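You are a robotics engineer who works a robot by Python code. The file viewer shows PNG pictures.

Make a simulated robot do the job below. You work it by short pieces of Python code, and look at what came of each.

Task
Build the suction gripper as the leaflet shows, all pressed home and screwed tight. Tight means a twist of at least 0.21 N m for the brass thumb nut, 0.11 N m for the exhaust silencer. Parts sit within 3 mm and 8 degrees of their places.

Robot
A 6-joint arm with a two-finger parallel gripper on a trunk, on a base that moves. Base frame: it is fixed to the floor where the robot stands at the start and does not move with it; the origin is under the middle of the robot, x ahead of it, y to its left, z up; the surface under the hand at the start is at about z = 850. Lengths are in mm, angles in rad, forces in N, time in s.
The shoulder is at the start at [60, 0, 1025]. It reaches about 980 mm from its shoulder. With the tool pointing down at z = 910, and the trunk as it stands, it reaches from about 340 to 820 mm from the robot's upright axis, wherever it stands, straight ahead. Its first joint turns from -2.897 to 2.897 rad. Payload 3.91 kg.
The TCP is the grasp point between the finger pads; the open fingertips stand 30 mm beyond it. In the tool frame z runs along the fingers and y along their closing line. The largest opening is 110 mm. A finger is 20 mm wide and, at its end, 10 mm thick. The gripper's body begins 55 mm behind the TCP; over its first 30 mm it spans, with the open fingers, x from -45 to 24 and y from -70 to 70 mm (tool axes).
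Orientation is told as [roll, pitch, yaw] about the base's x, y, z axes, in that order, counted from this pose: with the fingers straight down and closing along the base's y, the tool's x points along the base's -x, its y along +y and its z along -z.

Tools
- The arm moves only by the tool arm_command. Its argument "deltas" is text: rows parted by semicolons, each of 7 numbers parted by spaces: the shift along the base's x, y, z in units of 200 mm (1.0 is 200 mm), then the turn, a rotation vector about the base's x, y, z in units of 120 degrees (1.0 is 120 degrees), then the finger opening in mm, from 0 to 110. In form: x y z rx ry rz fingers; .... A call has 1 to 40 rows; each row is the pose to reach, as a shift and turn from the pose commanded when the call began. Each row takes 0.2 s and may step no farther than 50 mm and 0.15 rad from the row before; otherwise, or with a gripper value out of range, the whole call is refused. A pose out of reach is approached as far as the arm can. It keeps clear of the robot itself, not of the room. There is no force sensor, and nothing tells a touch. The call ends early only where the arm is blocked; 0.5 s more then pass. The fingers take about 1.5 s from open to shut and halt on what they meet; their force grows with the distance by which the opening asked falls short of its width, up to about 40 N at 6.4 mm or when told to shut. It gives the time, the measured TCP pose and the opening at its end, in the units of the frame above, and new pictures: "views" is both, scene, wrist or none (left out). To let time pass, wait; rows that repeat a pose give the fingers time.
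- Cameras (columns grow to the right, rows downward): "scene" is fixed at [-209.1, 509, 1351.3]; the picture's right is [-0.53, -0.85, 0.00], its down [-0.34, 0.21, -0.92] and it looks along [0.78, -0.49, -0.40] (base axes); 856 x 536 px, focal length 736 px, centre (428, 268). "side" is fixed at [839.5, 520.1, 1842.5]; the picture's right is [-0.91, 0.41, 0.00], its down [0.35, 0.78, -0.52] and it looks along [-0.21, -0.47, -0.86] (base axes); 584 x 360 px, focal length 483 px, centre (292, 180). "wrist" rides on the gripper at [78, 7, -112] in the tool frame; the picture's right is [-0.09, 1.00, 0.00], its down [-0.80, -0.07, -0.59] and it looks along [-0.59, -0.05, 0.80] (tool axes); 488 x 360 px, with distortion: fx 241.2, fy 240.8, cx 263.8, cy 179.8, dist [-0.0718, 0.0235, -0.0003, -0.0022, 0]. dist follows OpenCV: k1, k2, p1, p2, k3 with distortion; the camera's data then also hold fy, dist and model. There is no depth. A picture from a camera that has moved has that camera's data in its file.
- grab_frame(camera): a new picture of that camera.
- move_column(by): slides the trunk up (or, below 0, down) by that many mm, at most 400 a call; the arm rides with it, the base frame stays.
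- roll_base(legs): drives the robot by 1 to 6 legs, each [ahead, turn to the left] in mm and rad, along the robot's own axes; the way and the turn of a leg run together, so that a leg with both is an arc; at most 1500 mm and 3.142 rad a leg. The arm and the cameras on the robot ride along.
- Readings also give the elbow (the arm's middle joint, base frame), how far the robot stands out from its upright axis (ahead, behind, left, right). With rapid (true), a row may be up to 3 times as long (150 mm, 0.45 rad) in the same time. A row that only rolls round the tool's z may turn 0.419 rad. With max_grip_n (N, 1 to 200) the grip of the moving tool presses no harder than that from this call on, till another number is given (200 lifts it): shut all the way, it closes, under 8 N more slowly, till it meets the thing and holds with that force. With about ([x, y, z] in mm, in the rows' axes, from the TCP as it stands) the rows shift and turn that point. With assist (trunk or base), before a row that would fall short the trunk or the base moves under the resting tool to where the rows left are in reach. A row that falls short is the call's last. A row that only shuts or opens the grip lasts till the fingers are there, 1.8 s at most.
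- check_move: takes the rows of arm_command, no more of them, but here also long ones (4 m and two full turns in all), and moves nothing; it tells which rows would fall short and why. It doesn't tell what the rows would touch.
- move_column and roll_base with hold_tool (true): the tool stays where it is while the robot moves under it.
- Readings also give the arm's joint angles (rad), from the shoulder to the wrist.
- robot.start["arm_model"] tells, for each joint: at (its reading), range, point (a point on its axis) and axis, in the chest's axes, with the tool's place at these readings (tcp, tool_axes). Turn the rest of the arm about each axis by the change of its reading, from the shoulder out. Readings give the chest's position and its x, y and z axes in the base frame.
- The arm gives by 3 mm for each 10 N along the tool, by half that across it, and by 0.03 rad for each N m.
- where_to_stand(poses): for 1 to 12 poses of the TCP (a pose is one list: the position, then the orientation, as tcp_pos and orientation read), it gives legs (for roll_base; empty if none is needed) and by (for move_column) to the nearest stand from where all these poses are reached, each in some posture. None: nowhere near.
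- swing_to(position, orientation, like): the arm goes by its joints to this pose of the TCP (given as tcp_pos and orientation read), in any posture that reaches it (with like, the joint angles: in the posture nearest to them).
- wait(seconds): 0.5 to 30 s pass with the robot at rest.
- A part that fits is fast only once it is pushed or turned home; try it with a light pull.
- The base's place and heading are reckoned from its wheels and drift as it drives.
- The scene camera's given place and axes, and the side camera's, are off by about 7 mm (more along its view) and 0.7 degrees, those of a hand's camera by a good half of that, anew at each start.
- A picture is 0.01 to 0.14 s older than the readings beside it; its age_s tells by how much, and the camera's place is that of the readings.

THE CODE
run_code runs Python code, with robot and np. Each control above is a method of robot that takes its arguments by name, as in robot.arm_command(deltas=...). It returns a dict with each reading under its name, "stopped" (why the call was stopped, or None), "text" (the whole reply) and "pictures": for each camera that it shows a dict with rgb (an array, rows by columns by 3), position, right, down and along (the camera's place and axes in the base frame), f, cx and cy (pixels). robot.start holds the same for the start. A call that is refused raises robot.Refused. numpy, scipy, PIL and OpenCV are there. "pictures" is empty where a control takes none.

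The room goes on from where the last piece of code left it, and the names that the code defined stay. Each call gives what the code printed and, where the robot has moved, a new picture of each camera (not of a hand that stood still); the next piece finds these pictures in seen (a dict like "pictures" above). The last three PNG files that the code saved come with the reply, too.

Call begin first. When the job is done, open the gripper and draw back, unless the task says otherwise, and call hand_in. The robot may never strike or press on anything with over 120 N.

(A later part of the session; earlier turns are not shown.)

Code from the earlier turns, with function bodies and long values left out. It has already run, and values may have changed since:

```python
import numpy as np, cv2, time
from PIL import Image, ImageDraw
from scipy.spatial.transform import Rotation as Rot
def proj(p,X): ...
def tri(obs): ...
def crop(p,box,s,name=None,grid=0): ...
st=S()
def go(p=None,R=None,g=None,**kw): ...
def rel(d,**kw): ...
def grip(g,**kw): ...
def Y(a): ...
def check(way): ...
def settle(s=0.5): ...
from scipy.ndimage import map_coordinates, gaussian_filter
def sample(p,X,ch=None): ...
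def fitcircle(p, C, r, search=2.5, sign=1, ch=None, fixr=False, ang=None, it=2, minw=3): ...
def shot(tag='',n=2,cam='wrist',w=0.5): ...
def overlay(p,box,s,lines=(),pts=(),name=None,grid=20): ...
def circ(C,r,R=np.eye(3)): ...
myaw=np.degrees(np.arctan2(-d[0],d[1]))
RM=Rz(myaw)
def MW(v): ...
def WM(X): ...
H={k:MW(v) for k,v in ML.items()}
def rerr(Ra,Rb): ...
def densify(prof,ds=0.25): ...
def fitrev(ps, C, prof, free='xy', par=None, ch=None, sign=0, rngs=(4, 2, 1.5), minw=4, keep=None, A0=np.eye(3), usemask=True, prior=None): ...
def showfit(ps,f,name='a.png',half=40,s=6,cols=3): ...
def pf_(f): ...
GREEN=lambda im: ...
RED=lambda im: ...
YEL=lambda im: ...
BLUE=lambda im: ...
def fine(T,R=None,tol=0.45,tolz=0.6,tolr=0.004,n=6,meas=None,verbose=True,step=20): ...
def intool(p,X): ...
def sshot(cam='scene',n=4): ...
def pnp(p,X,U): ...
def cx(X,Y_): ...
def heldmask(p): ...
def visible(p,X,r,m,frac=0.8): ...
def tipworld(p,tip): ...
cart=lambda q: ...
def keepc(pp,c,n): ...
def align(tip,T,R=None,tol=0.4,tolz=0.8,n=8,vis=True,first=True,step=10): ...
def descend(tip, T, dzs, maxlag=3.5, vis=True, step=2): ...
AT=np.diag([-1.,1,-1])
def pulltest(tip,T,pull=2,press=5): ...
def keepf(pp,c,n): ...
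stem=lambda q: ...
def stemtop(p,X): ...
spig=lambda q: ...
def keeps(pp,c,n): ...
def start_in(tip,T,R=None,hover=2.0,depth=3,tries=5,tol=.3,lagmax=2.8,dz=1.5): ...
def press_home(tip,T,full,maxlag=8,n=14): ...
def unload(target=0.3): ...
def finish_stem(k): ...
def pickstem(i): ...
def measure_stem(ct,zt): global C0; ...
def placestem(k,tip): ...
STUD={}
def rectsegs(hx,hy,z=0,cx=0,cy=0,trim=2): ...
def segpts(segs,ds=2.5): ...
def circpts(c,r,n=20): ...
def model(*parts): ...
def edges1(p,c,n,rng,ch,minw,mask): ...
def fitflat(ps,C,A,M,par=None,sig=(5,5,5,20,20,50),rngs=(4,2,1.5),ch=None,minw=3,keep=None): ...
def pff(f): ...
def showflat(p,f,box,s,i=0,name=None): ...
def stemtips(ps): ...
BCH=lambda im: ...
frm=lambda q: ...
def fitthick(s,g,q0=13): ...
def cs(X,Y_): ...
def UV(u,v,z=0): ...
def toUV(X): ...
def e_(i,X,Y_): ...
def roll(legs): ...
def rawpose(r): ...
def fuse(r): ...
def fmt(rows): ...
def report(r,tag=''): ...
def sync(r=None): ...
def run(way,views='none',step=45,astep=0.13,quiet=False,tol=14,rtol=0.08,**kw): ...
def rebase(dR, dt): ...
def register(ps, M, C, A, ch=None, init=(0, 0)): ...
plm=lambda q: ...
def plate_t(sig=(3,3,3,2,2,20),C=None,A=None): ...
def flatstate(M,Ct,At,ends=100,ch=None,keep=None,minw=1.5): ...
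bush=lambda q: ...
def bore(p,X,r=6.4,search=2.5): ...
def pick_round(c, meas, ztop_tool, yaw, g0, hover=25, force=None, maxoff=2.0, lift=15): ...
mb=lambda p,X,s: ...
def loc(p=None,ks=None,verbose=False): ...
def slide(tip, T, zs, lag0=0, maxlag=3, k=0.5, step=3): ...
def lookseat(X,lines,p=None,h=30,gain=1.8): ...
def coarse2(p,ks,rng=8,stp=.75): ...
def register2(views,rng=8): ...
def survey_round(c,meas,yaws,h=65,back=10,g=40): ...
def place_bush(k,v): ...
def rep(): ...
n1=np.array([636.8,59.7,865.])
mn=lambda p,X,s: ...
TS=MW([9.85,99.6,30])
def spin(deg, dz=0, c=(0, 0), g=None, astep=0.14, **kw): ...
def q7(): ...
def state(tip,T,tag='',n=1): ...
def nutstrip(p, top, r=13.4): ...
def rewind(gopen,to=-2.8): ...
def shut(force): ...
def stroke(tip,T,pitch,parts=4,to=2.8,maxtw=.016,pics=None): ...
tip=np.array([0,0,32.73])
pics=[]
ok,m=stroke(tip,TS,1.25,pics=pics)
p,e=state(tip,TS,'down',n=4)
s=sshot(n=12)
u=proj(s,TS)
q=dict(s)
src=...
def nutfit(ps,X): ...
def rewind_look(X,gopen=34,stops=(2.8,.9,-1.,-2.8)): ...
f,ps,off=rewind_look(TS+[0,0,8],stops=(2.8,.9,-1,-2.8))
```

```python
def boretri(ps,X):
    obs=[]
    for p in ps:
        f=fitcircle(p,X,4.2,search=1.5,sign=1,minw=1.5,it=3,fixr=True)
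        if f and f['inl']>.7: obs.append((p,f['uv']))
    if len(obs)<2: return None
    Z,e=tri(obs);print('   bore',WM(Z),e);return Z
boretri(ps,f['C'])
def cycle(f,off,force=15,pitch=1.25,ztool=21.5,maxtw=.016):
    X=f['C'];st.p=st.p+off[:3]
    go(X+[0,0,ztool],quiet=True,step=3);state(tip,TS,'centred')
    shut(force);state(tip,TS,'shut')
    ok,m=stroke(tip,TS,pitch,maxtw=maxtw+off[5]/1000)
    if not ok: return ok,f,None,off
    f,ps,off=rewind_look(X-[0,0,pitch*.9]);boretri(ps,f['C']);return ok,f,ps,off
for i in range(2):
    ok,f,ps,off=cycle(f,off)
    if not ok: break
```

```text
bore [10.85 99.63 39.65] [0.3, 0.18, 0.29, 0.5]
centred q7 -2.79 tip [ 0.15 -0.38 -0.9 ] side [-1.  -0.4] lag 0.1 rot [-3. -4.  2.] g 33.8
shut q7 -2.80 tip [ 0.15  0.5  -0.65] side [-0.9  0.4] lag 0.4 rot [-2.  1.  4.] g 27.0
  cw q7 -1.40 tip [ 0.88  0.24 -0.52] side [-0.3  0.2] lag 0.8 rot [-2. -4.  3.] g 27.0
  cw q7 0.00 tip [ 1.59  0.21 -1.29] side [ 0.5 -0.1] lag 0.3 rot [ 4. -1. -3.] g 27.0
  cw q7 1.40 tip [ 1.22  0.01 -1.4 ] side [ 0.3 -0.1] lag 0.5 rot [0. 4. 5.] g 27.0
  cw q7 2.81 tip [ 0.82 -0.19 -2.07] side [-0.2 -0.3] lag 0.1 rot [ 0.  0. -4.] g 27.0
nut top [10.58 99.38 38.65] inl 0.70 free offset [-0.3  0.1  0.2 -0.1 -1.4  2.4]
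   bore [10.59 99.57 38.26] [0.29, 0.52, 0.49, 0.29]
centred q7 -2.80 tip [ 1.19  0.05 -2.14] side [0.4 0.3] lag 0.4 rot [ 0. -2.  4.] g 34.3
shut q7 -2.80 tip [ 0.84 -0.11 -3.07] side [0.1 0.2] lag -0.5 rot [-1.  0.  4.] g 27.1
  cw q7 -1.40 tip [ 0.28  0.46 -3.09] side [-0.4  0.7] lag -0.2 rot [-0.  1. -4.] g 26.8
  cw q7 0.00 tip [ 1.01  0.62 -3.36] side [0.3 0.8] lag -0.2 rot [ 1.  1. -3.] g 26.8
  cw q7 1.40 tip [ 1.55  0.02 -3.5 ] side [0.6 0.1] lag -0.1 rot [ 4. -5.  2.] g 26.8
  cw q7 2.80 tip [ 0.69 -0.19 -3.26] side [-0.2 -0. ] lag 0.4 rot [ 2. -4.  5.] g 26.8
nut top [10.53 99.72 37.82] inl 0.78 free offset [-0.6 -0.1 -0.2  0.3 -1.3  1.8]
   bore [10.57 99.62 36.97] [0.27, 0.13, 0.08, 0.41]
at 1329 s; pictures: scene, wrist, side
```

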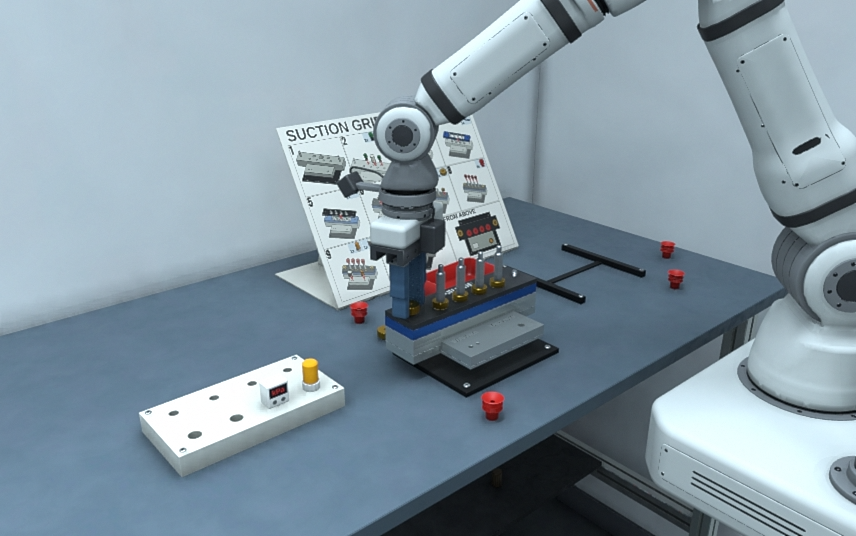

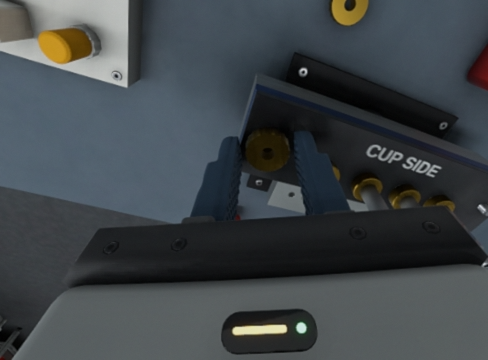

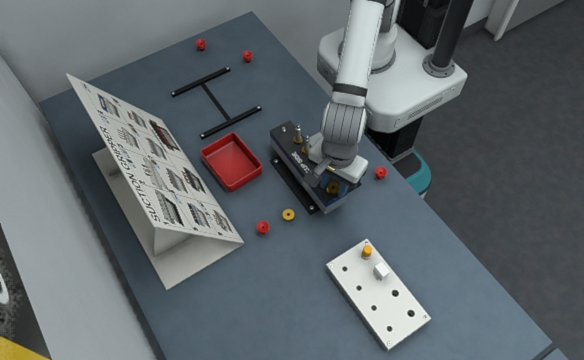

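```python
def cycle(X,off,force=15,pitch=1.5,ztool=21.3,maxtw=.013,parts=8,pics=None):
    st.p=st.p+off[:3]
    go(X+[0,0,ztool],quiet=True,step=3);state(tip,TS,'centred')
    shut(force);state(tip,TS,'shut')
    ok,m=stroke(tip,TS,pitch,parts=parts,maxtw=maxtw,pics=pics)
    if not ok: return ok,X,None,off
    f,ps,off=rewind_look(X-[0,0,pitch*.9]);Z=boretri(ps,f['C']);return ok,(f['C'] if Z is None else Z),ps,off
X=boretri(ps,f['C'])
for i in range(2):
    pics=[];ok,X,ps,off=cycle(X,off,pics=pics)
    if not ok: break
while len(pics)%4: pics.append(pics[0]*0)
Image.fromarray(np.vstack([np.hstack(pics[i:i+4]) for i in range(0,len(pics),4)])).save('a.png')
```

```text
bore [10.57 99.62 36.97] [0.27, 0.13, 0.08, 0.41]
centred q7 -2.79 tip [ 1.06 -0.11 -4.66] side [ 0.3 -0. ] lag -0.2 rot [-3. -3. -2.] g 34.0
shut q7 -2.79 tip [ 0.97 -0.13 -5.32] side [ 0.2 -0. ] lag -0.9 rot [-4. -2. -2.] g 27.2
  cw q7 -2.09 tip [ 1.07 -0.66 -5.48] side [ 0.3 -0.4] lag -0.9 rot [-7. -2. -1.] g 27.2
  cw q7 -1.40 tip [ 0.88  0.03 -5.41] side [0.2 0. ] lag -0.6 rot [-1.  1. -1.] g 27.2
  cw q7 -0.70 tip [ 0.71 -0.14 -5.23] side [-0.1 -0.2] lag -0.3 rot [ 3. -2. -1.] g 27.2
  cw q7 -0.01 tip [ 0.18 -0.08 -5.36] side [-0.4 -0.1] lag -0.2 rot [-2.  4.  3.] g 27.2
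  cw q7 0.69 tip [ 0.22  0.07 -5.18] side [-0.6 -0.1] lag 0.1 rot [ 4. -1.  2.] g 27.1
  cw q7 1.40 tip [ 0.43 -0.1  -5.75] side [-0.4 -0.2] lag -0.3 rot [ 2. -4.  2.] g 26.8
  cw q7 2.10 tip [ 0.96  1.19 -4.44] side [0.2 1.2] lag 1.2 rot [-1. -1.  1.] g 27.2
  cw q7 2.80 tip [ 0.34 -0.31 -4.73] side [-0.5 -0.3] lag 1.1 rot [-2. -3.  1.] g 26.9
nut top [10.29 99.78 37.08] inl 0.60 free offset [-0.6 -0.1  0.2 -0.4 -0.9  2.3]
   bore [10.44 99.83 36.  ] [0.48, 0.43, 0.09]
centred q7 -2.80 tip [ 0.35 -0.73 -4.74] side [-0.3 -0.8] lag 0.7 rot [-4. -2.  1.] g 33.9
shut q7 -2.80 tip [ 0.23 -0.79 -5.47] side [-0.4 -0.8] lag -0.0 rot [-6. -1.  3.] g 26.9
  cw q7 -2.10 tip [ 0.95  0.36 -4.59] side [0.2 0.3] lag 1.0 rot [-3. -6.  5.] g 27.2
  cw q7 -1.40 tip [ 0.46  0.74 -5.53] side [-0.1  0.4] lag 0.2 rot [2. 0. 2.] g 26.9
  cw q7 -0.70 tip [ 0.61 -0.64 -6.42] side [ 0.  -0.8] lag -0.5 rot [-2. -0.  5.] g 26.5
  cw q7 -0.01 tip [ 0.71  0.46 -5.09] side [0.1 0.2] lag 1.0 rot [ 1. -0.  7.] g 27.1
  cw q7 0.69 tip [ 1.19  0.41 -6.6 ] side [0.6 0.1] lag -0.3 rot [3. 1. 1.] g 27.2
  cw q7 1.40 tip [ 1.48 -0.56 -6.89] side [ 0.8 -0.8] lag -0.5 rot [-0. -2. -3.] g 26.5
  cw q7 2.09 tip [ 0.91  0.28 -6.72] side [0.2 0. ] lag -0.1 rot [ 1. -2.  4.] g 27.0
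  cw q7 2.79 tip [ 1.09 -0.06 -6.23] side [ 0.4 -0.4] lag 0.5 rot [ 3. -1.  5.] g 27.0
nut top [10.6  99.64 37.02] inl 0.76 free offset [ 0.6 -0.2 -0.4  1.1 -0.4  3.3]
   bore [10.65 99.54 36.25] [0.42, 0.1, 0.21, 0.26]
at 1385 s; pictures: scene, wrist, side, a.png
```

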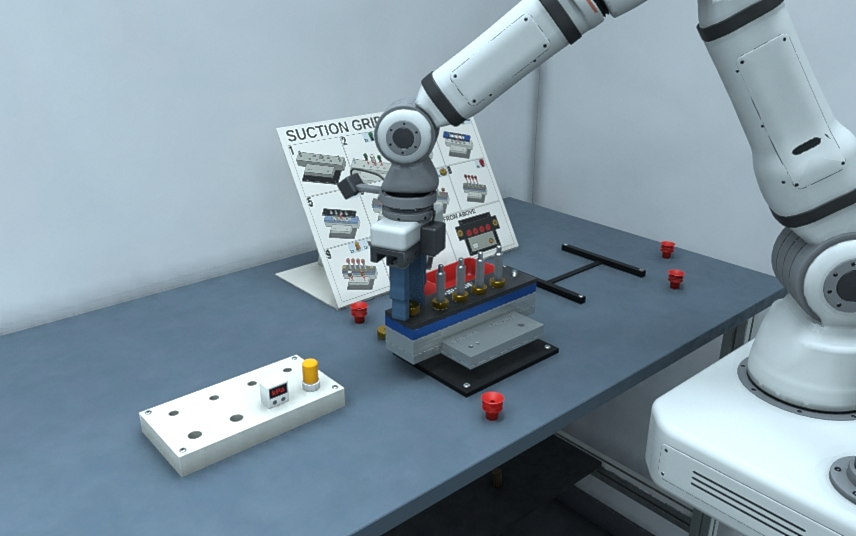

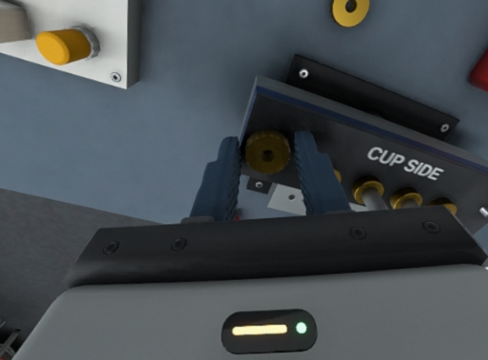

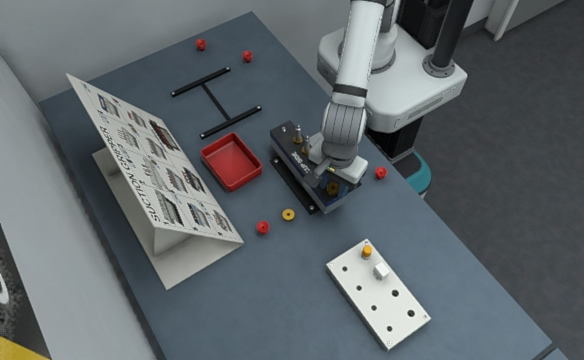

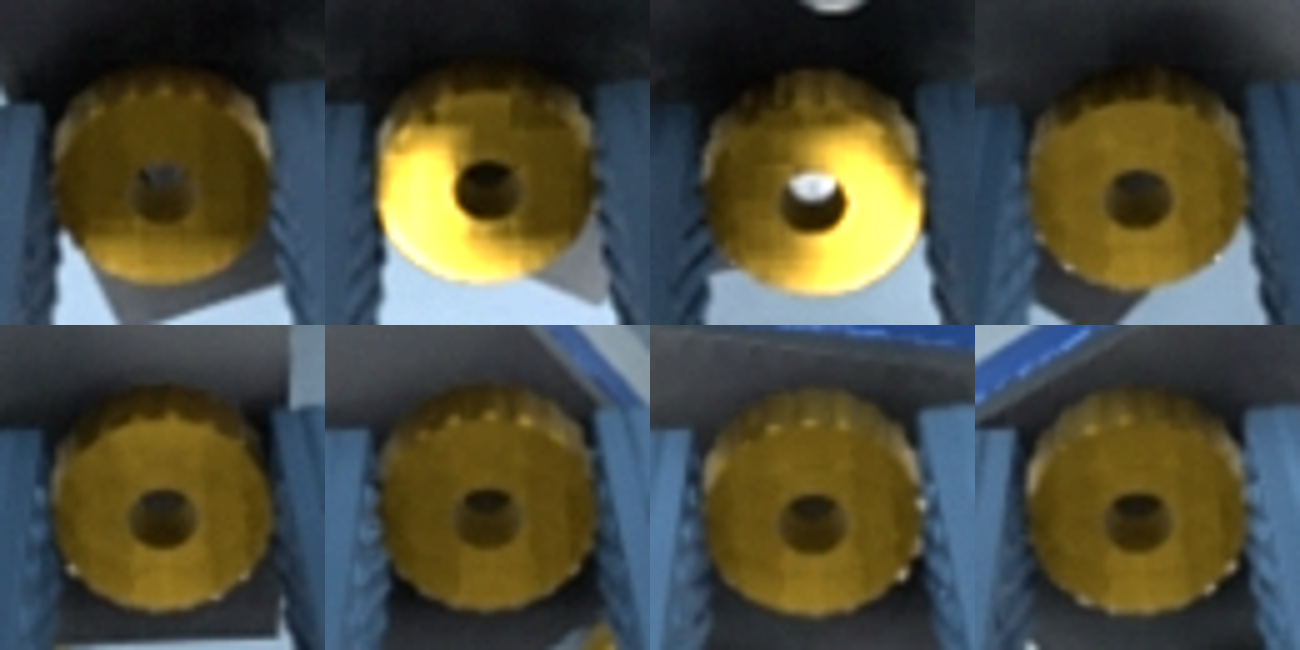

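```python
XL=X.copy();st.held=None
rel([0,0,75],step=15,quiet=True);spin(-np.degrees(.75-q7()),astep=.3)
go(MW([-62,90,140]),Y(myaw),80,quiet=True)
Rv2=Rot.from_rotvec(RM[:,1]*np.radians(-45)).as_matrix()@Y(myaw)
r=check([(MW([-50,100,62]),Rv2,80)])
go(MW([-50,100,100]),Rv2,80,quiet=True);go(MW([-50,100,66]),Rv2,80,quiet=True,step=12)
p=loc(shot(n=6),verbose=True)
q=dict(p);q['rgb']=np.clip(p['rgb']*2.2,0,255).astype(np.uint8)
u=proj(p,MW([10,100,28]));print(u,WM(p['position']))
lines=[circ(MW([10,99.6,z]),13.5) for z in(22,34)]+[circ(H['S1']+[0,0,z],10.6) for z in(22,30)]
box=(u[0]-90,u[1]-30,u[0]+40,u[1]+25)
Image.fromarray(np.vstack([np.array(crop(q,box,10))[::-1,::-1],np.array(overlay(q,box,10,lines,grid=0))[::-1,::-1]])).save('a.png')
```

```text
every row is in reach
loc ['EX', 'P1', 'P2'] [-0.37 -0.39 -0.69  2.32  0.15 -0.56] 0.2848002648822728
[267.11 139.4 ] [-180.1   102.37   89.82]
at 1394 s; pictures: scene, wrist, side, a.png
```

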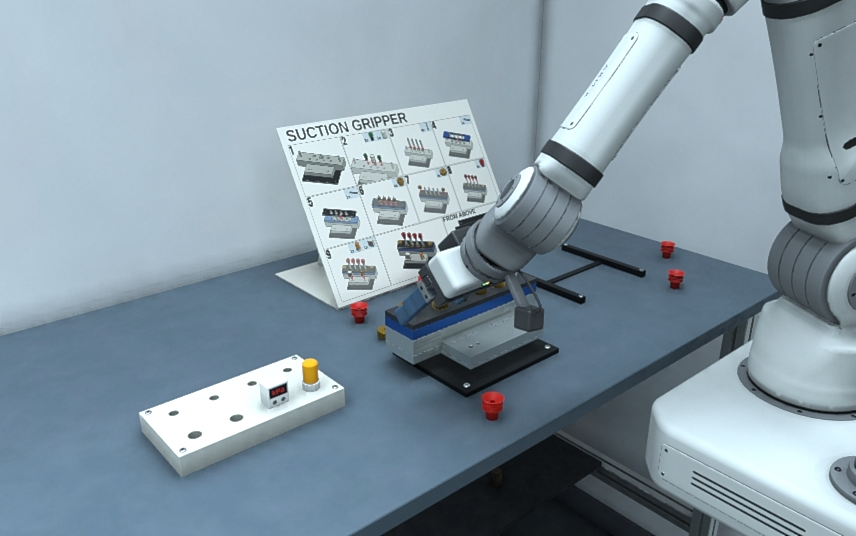

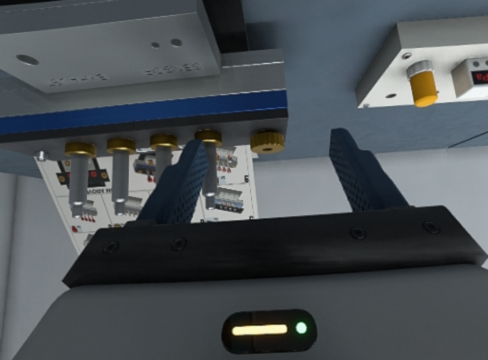

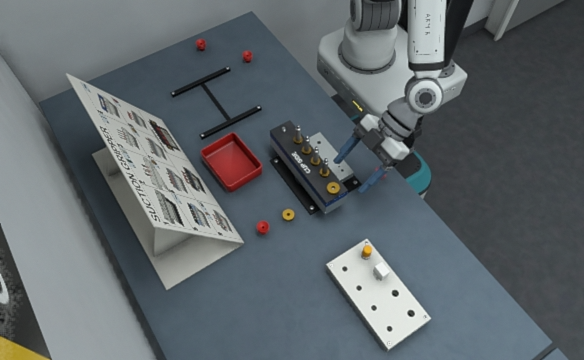

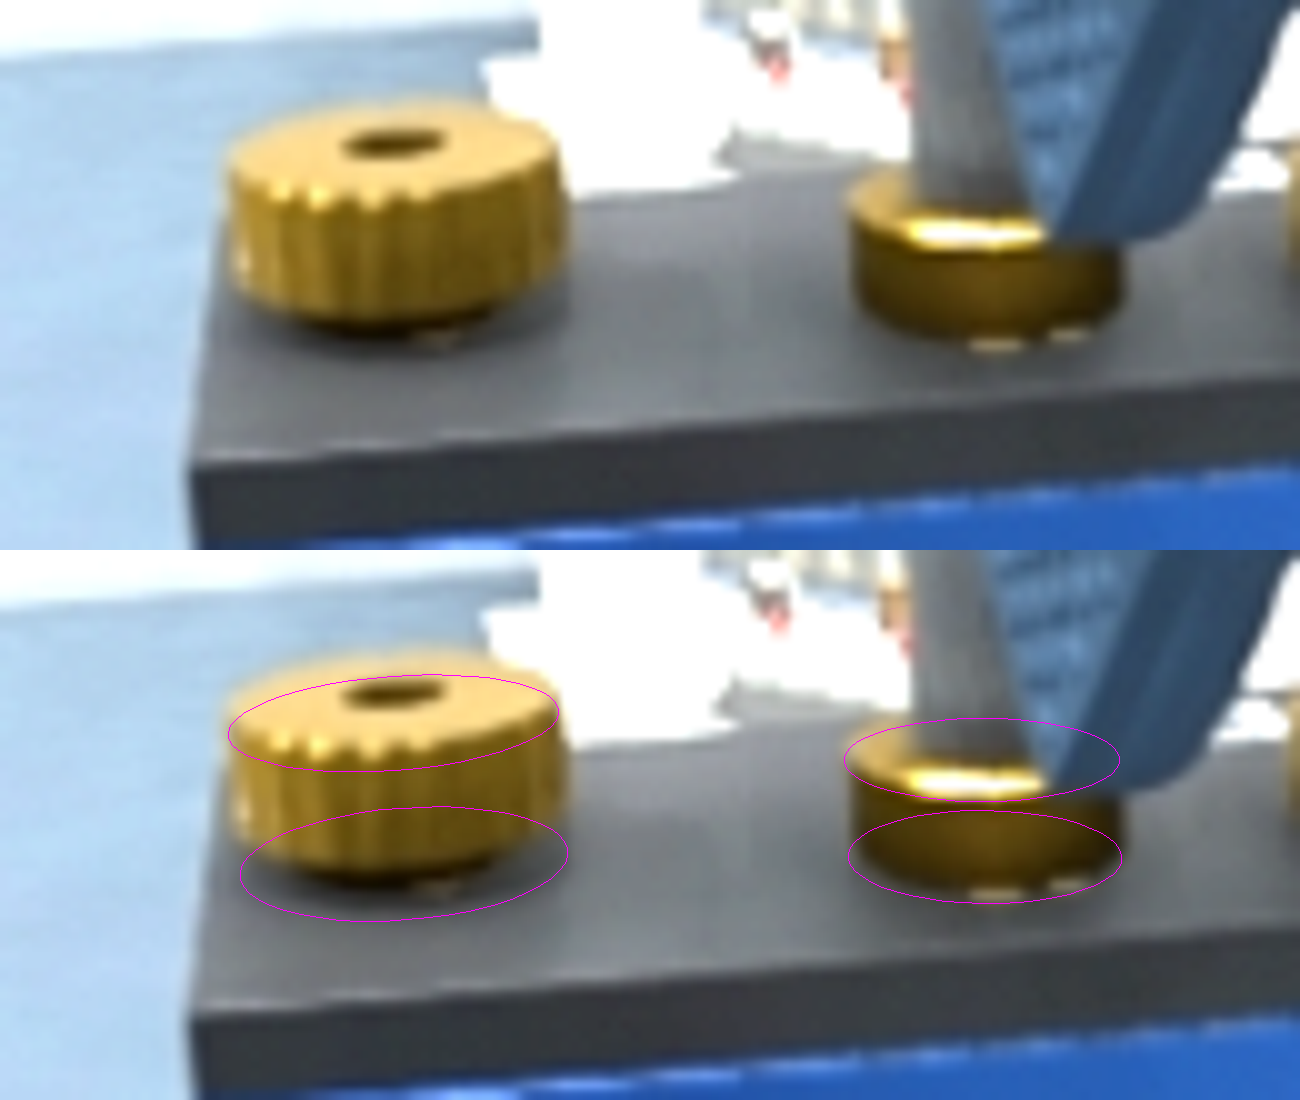

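```python
go(MW([-50,100,105]),Rv2,80,quiet=True,step=15);go(MW([-30,100,140]),Y(myaw),34,quiet=True);go(MW([10.5,102,135]),Y(myaw-50),34,quiet=True);settle();sync()
fine(XL+[0,0,60],Y(myaw-50),tol=.7,tolz=1)
fine(XL+[0,0,20.5],tol=.5,tolz=.6,step=8)
pref=shot(n=6);st.pic=pref
def knurl(p,X,a0=None,r=13.3):
    # unwrapped knurl in world angle (deg), facing the camera
    d=p['position']-X;a0=np.degrees(np.arctan2(d[1],d[0])) if a0 is None else a0
    th=np.radians(a0+np.linspace(-50,50,400));zz=np.linspace(1,-9,40)
    P=X+np.stack([r*np.cos(th)[None]+0*zz[:,None],r*np.sin(th)[None]+0*zz[:,None],zz[:,None]+0*th[None]],-1)
    return sample(p,P)[0],a0
shut(25);p,e=state(tip,TS,'shut')
tw=[]
for i in range(10):
    spin(-.6);p=shot(n=1);tw.append(rerr(p['R'],st.R)[2]*1000);print(i,'twist %.1f'%tw[-1],q7(),st.last['orientation'][2],st.last['grip_width'])
```

```text
fine 3 at [ 539.03   79.59 1007.64] err [-0.31  0.2  -0.41] rot [-0.2 -0.3  3. ]
fine 6 at [539.67  79.56 968.32] err [ 0.33  0.17 -0.24] rot [-0.2 -0.3  2. ]
shut q7 1.61 tip [ 1.19  0.09 -6.24] side [0.4 0.2] lag -0.3 rot [-0. -0.  2.] g 27.2
0 twist 9.0 1.618 -0.725 27.2
1 twist 7.0 1.63 -0.738 27.0
2 twist 4.8 1.642 -0.752 27.2
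3 twist 2.6 1.655 -0.764 27.2
4 twist 6.5 1.662 -0.77 27.2
5 twist 2.6 1.676 -0.785 27.2
6 twist 5.4 1.684 -0.792 27.2
7 twist 1.9 1.698 -0.806 27.2
8 twist 7.3 1.703 -0.811 27.2
9 twist 3.7 1.714 -0.825 27.1
at 1423 s; pictures: scene, wrist, side
```

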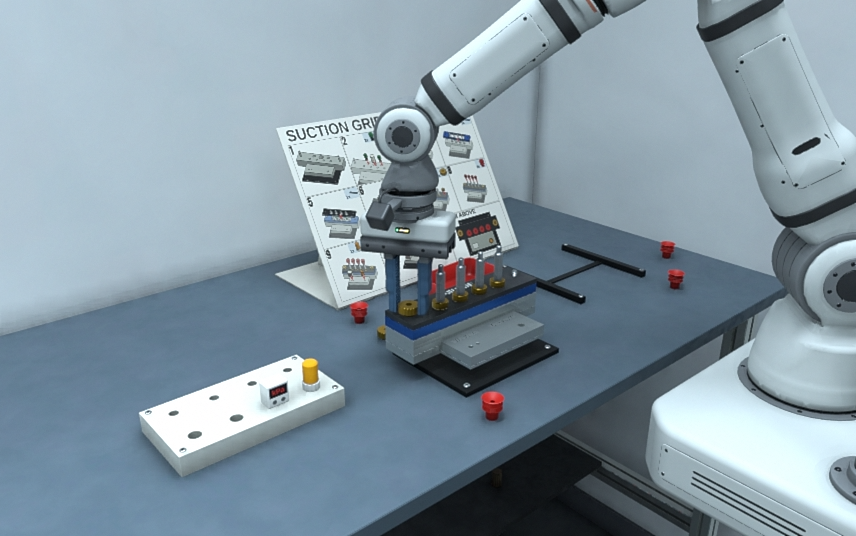

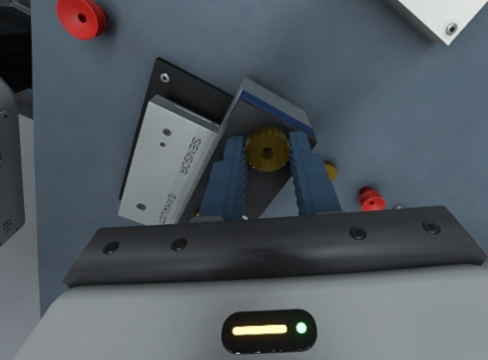

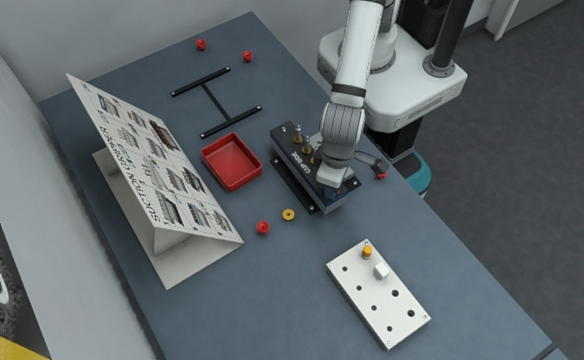

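```python
_,a0=knurl(pref,XL);a0-=15
rows=[knurl(pref,XL,a0)[0]]
def nutc(p,X):
    f=fitcircle(p,X,4.2,search=1.5,sign=1,minw=1.5,it=3,fixr=True);return f['C']
rows=[knurl(pref,nutc(pref,XL),a0)[0]]
p=shot(n=4);rows.append(knurl(p,nutc(p,XL),a0)[0])
for i in range(10):
    spin(-3);p=shot(n=4);print(i,'twist %.1f'%(rerr(p['R'],st.R)[2]*1000),q7(),st.last['grip_width'],intool(p,nutc(p,XL)));rows.append(knurl(p,nutc(p,XL),a0)[0])
def showrows(rows,name='a.png'):
    I=np.vstack([np.clip((r-gaussian_filter(r,(0,25)))*12+128,0,255) for r in rows]).astype(np.uint8)
    Image.fromarray(I).resize((1000,int(I.shape[0]*1.6))).save(name)
showrows(rows)
```

```text
0 twist 1.3 1.768 27.3 [ 1.11  0.12 20.38]
1 twist 4.2 1.817 26.9 [ 1.12  0.12 20.38]
2 twist 3.5 1.869 27.2 [ 1.15  0.12 20.38]
3 twist 4.0 1.922 26.7 [ 1.18  0.12 20.35]
4 twist 0.9 1.979 26.6 [ 0.92  0.07 20.29]
5 twist 5.4 2.026 26.5 [ 0.88  0.05 20.28]
6 twist 6.0 2.077 26.5 [ 0.67  0.07 20.31]
7 twist 4.2 2.126 26.5 [ 0.67  0.02 20.5 ]
8 twist 8.3 2.175 26.5 [ 0.94  0.04 20.08]
9 twist 2.1 2.238 26.8 [ 0.4   0.03 20.64]
at 1433 s; pictures: scene, wrist, side, a.png
```

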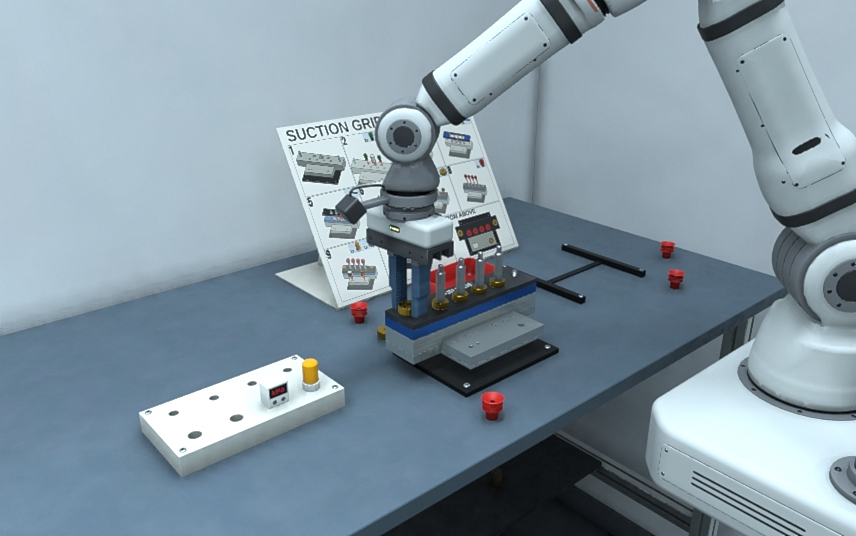

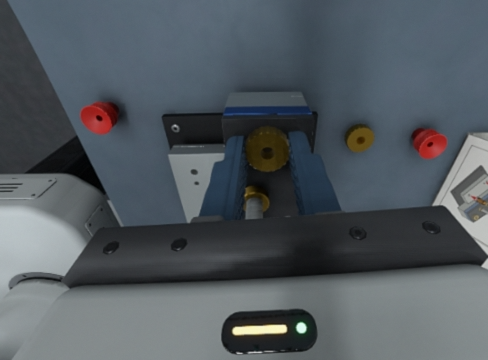

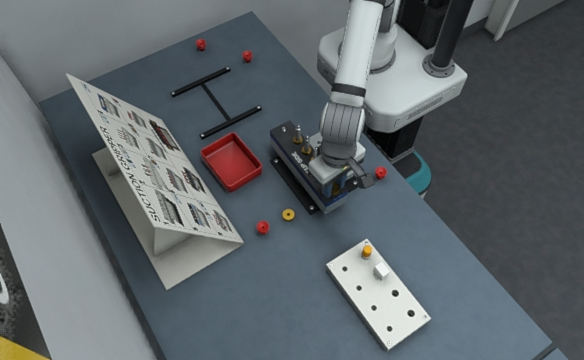

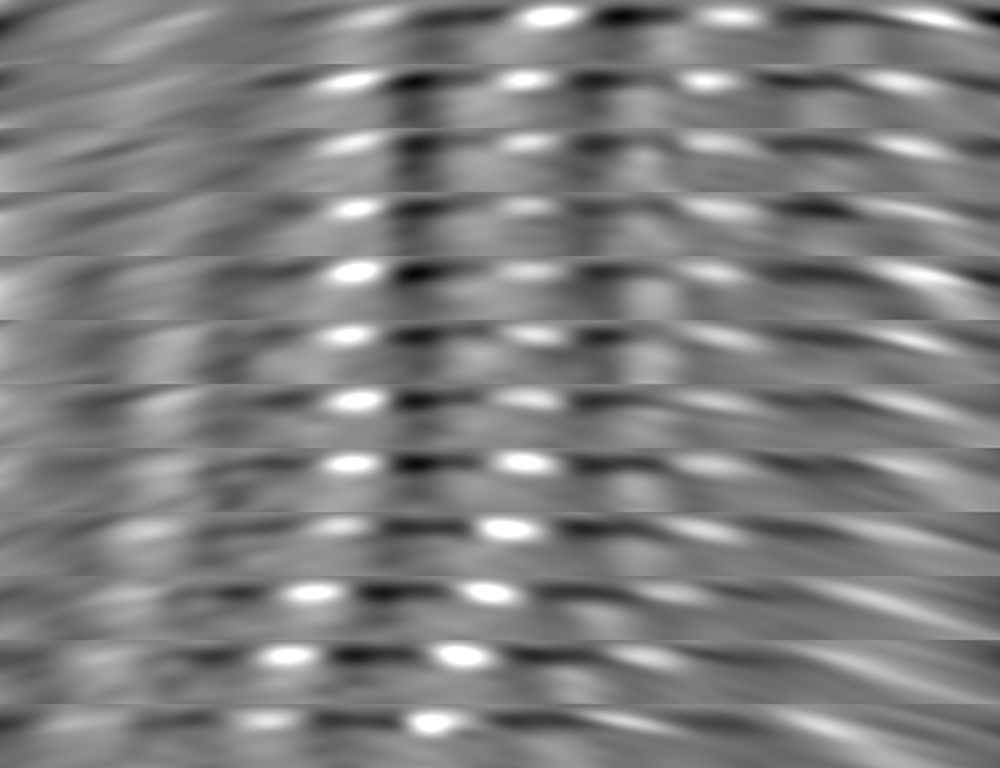

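```python
shut(35);a0-=25
p=shot(n=4);rows=[knurl(p,nutc(p,XL),a0)[0]];print('twist %.1f'%(rerr(p['R'],st.R)[2]*1000),st.last['grip_width'])
for i in range(11):
    r=spin(-3);t0=rerr(fuse(r)[1],st.R)[2]*1000;p=shot(n=4);tw=rerr(p['R'],st.R)[2]*1000
    print(i,'twist %.1f %.1f'%(t0,tw),q7(),st.last['grip_width'],intool(p,nutc(p,XL)));rows.append(knurl(p,nutc(p,XL),a0)[0])
    if tw>16: break
showrows(rows)
```

```text
twist 2.1 26.3
0 twist 13.8 9.5 2.283 26.3 [ 0.26  0.03 20.88]
1 twist 9.8 6.2 2.339 26.3 [ 0.32  0.03 20.77]
2 twist 9.2 4.9 2.393 26.3 [ 0.27  0.04 20.88]
3 twist 9.3 4.9 2.447 26.3 [ 0.57  0.04 20.38]
4 twist 15.7 6.7 2.498 26.3 [ 0.35  0.05 20.76]
5 twist 13.3 6.7 2.55 26.3 [ 0.32  0.06 20.77]
6 twist 14.4 8.8 2.601 26.7 [ 0.19  0.05 20.78]
7 twist 15.0 10.0 2.649 26.4 [ 0.08  0.04 21.  ]
8 twist 13.8 11.0 2.702 26.9 [ 0.03  0.07 20.23]
9 twist 10.8 8.6 2.752 27.0 [ 0.54  0.02 19.95]
10 twist 6.8 3.1 2.813 27.0 [ 0.74  0.04 20.63]
at 1446 s; pictures: scene, wrist, side, a.png
```

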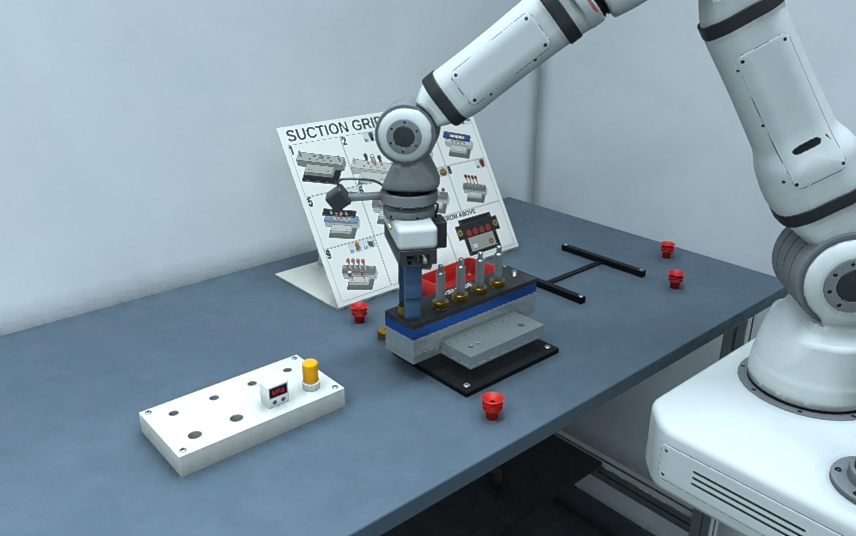

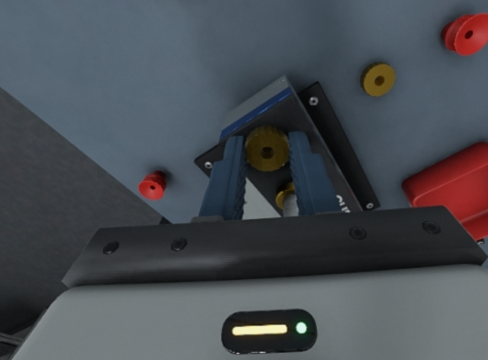

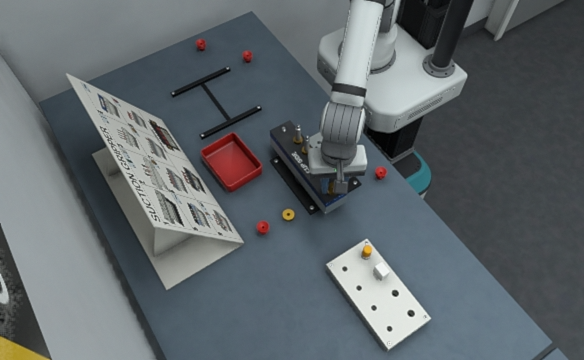

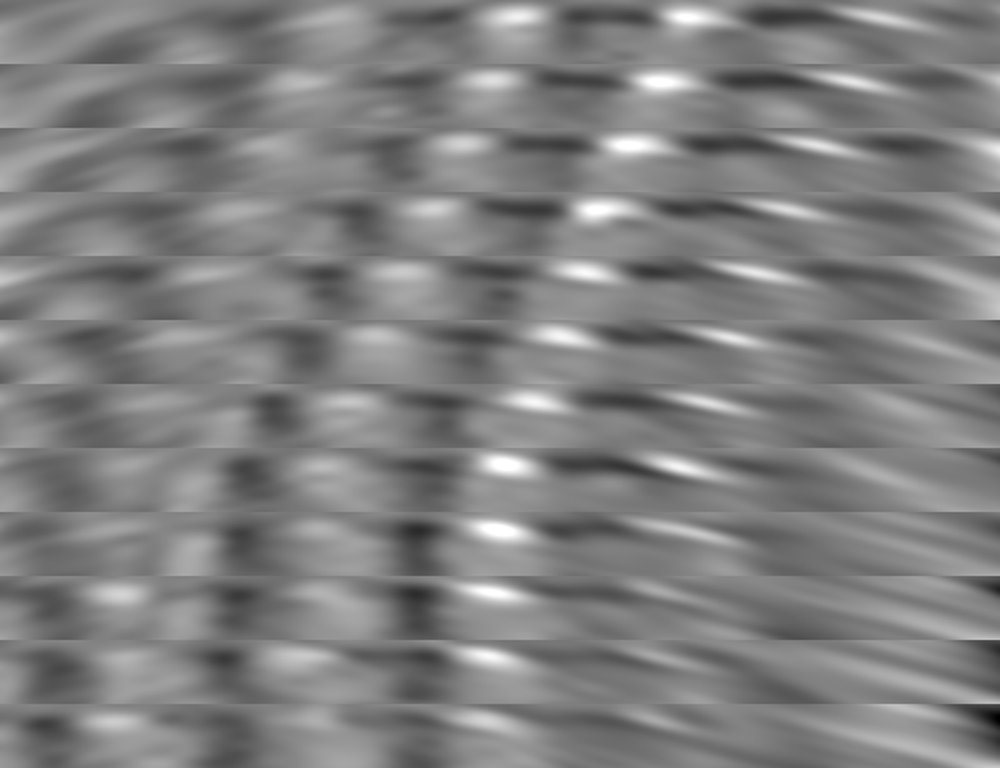

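```python
grip(34,quiet=True);settle(.5);spin(np.degrees(q7()-1.0),astep=.3)
b=[]
for i in range(10):
    r=spin(-3);t0=rerr(fuse(r)[1],st.R)[2]*1000;settle(.5);b.append((t0,rerr(fuse(st.last)[1],st.R)[2]*1000))
print(np.round(b,1).T,np.mean(b,0));base=np.mean(b,0)
def tighten(X,force,n=20,step=3,lim=18,base=(0,0)):
    shut(force);p=shot(n=3);_,a0=knurl(p,X);a0-=n*step/2;rows=[knurl(p,nutc(p,X),a0)[0]];out=[]
    for i in range(n):
        if q7()>2.85: break
        r=spin(-step);t0=rerr(fuse(r)[1],st.R)[2]*1000-base[0];p=shot(n=3);tw=rerr(p['R'],st.R)[2]*1000-base[1]
        out.append((t0,tw,st.last['grip_width']));rows.append(knurl(p,nutc(p,X),a0)[0])
        if tw>lim: break
    print(np.round(out,1).T);showrows(rows);return out
out=tighten(XL,200,base=base)
```

```text
[[-1.7 -1.7 -4.1 -3.  -3.7 -4.4 -2.3  3.   2.   2.4]
 [-1.7 -1.7 -3.8 -2.4 -2.4 -4.4 -2.3  1.9  2.   2.4]] [-1.37 -1.26]
[[18.5 18.2 15.8 12.9 17.2 18.3 16.2 21.4 16.5 15.6 12.5  4.8 14.9  9.8  6.8 10.7  8.9 16.8 15.7 16.2]
 [12.7 12.7 11.5  7.1 12.4 13.2  9.  13.3 11.4 10.1  9.9  5.5 11.7  7.7  4.2  9.   5.7 10.7  8.6 11.1]
 [26.1 26.1 26.1 26.2 26.2 26.2 26.2 26.3 26.7 26.7 27.  27.  27.  26.7 26.3 26.2 26.2 26.3 26.4 26.5]]
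at 1482 s; pictures: scene, wrist, side, a.png
```

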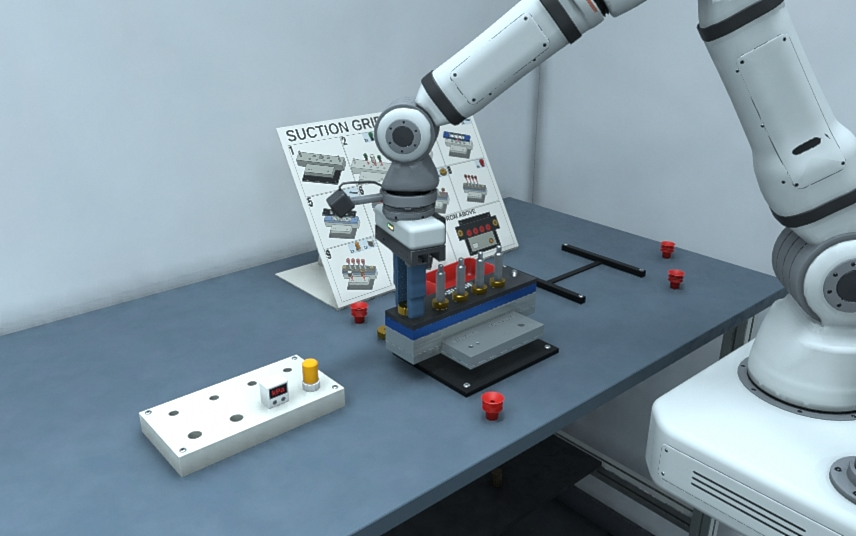

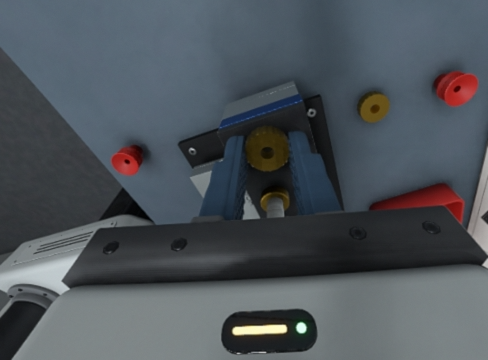

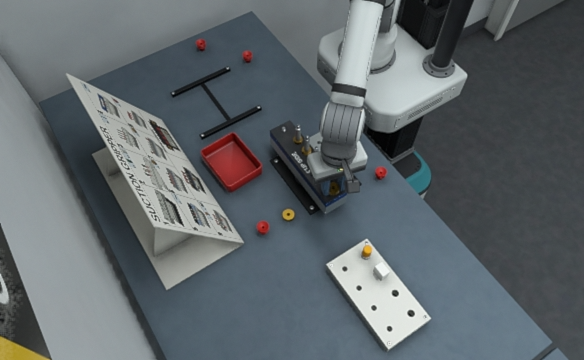

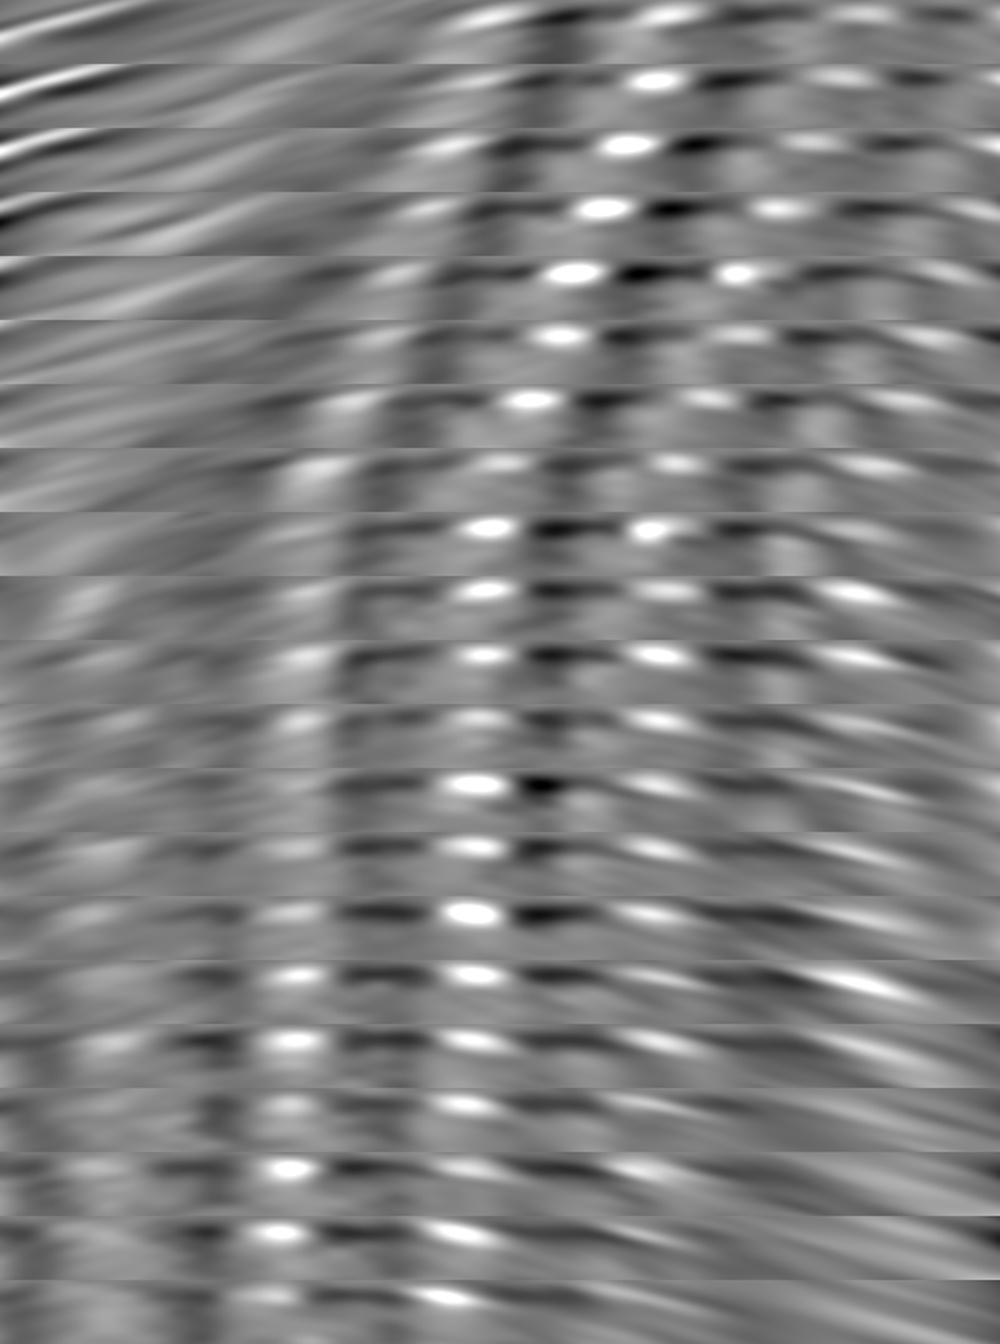

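```python
grip(34,quiet=True);settle(.5);rel([0,0,40],step=10,quiet=True);rel([0,0,55],quiet=True)
settle();sync();go(st.p,Y(myaw),40,quiet=True)
go([n1[0],n1[1],1060],Y(myaw+90),40,quiet=True);go([n1[0],n1[1],1040],Y(myaw+170),40,quiet=True)
print(st.last['joint angles'])
go([n1[0],n1[1],960],quiet=True,step=25)
p=shot(n=3);f=mn(p,[n1[0],n1[1],864.35],4);print(f['C'],f['r'],f['inl']);n1=f['C']
```

```text
[-0.586, 0.454, 0.0, 1.56, -0.002, 1.133, -2.384]
[636.79  59.15 864.35] 4.190554495950118 1.0
at 1498 s; pictures: scene, wrist, side
```

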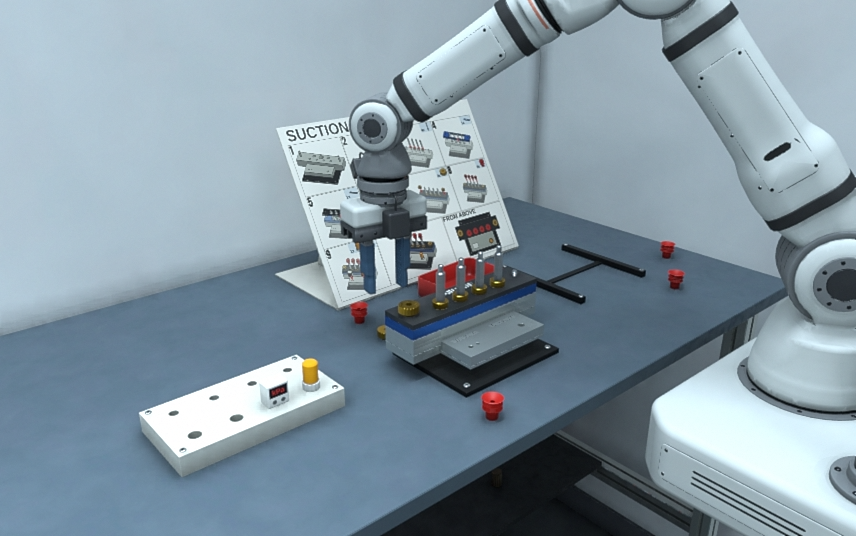

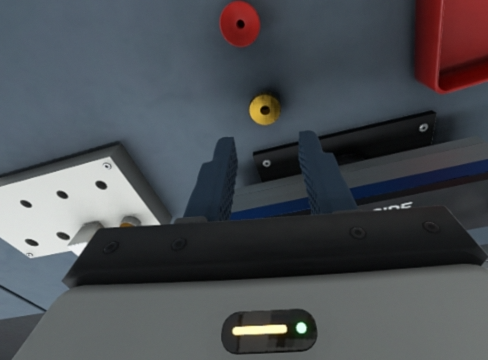

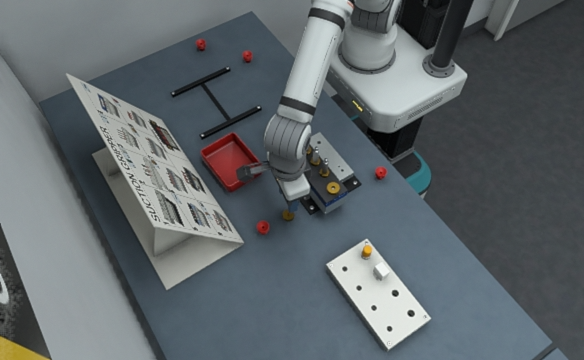

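```python
vn=pick_round(n1,mn,21,myaw+170,40,force=15)
p=shot(n=4);q=dict(p);q['rgb']=np.clip(p['rgb']*1.6,0,255).astype(np.uint8);crop(q,(230,110,310,190),8,'a.png')
```

```text
fine 3 at [636.78  59.25 920.5 ] err [-0.01  0.1   0.15] rot [-5.3  2.3 -1.2]
seen [636.81  59.11 864.35] 4.22 0.9583333333333334
fine 5 at [636.52  59.54 885.02] err [-0.29  0.43 -0.33] rot [ 4.7 -1.9 -3.7]
in tool [ 0.23  0.47 20.69] 4.07 0.4375
gripped [ 0.19  0.09 21.02] 27.2 3.45
lifted [-1.36  0.21 21.01] 27.2 3.73
at 1516 s; pictures: scene, wrist, side, a.png
```

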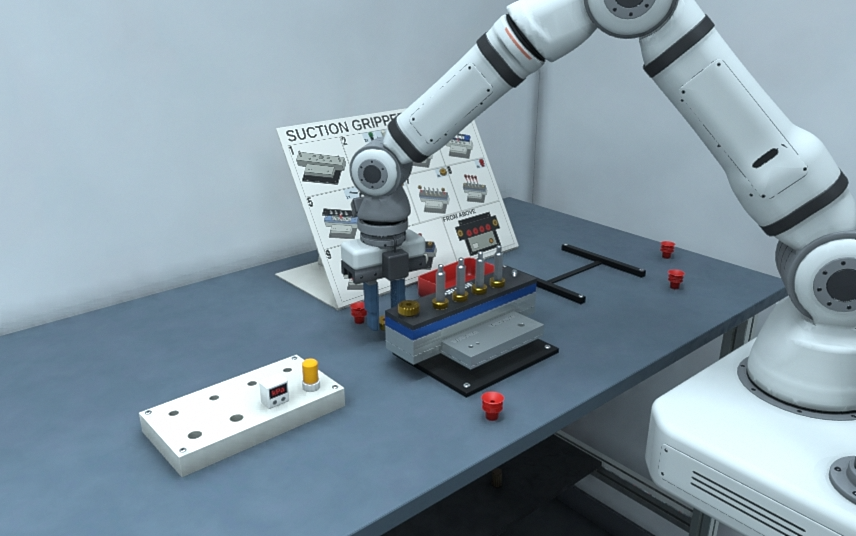

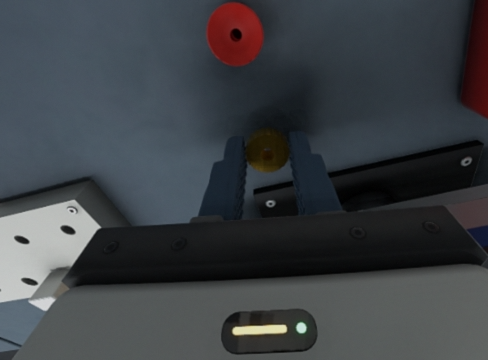

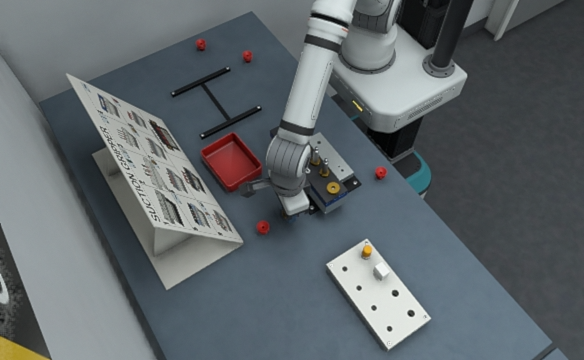

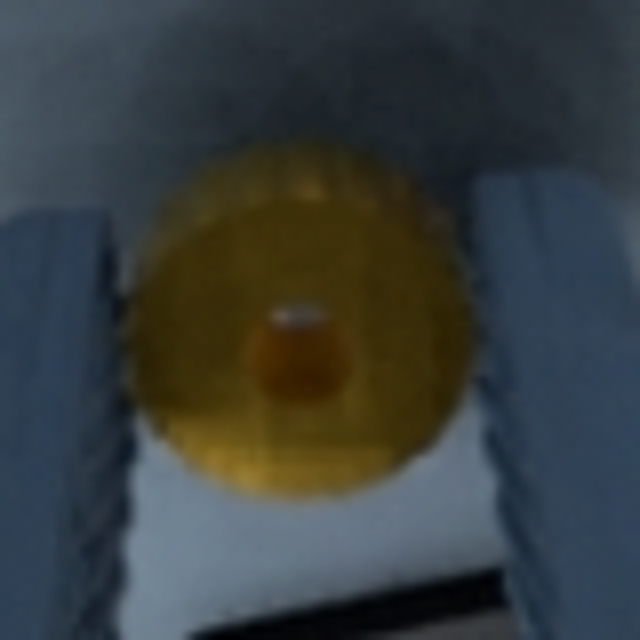

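```python
go([st.p[0],st.p[1],1065],quiet=True,step=25)
go(MW([60,0,155]),Y(myaw+80),quiet=True,step=30);go(MW([10,-100,150]),Y(myaw),quiet=True,step=30);settle();sync()
go(MW([10,-100,110]),Y(myaw),quiet=True,step=15)
p=shot(n=4);f=mn(p,tipworld(p,[0,0,20.8]),2);vn=intool(p,f['C']);print(vn,f['r'],f['inl'])
tip=vn+[0,0,13.3];st.held=(tip,AT,[(13.5,0),(13.5,13.3)])
p=loc(p,verbose=True);TS=STUD['R']+[0,0,30]
f=fitcircle(p,TS,3.1,search=1.5,sign=-1,it=3);print(WM(f['C']),f['r'],f['inl'])
u=proj(p,TS);q=dict(p);q['rgb']=np.clip(p['rgb']*1.5,0,255).astype(np.uint8)
overlay(q,(u[0]-30,u[1]-15,u[0]+30,u[1]+65),12,[circ(TS,3.1),circ(TS-[0,0,8],4),circ(tipworld(p,vn),4.2),circ(tipworld(p,vn),13.4)],grid=0).save('a.png')
print(st.last['joint angles'])
```

```text
[-0.63  0.05 20.8 ] 4.26828192255151 0.8333333333333334
loc ['EX', 'P1', 'P2'] [ 0.54  0.27 -0.45 -0.23 -0.2  -0.11] 0.12062365755967415
[   9.95 -100.16   30.  ] 2.9958925034523687 0.6666666666666666
[-0.372, 0.113, 0.0, 2.107, -0.007, 0.922, 0.37]
at 1526 s; pictures: scene, wrist, side, a.png
```

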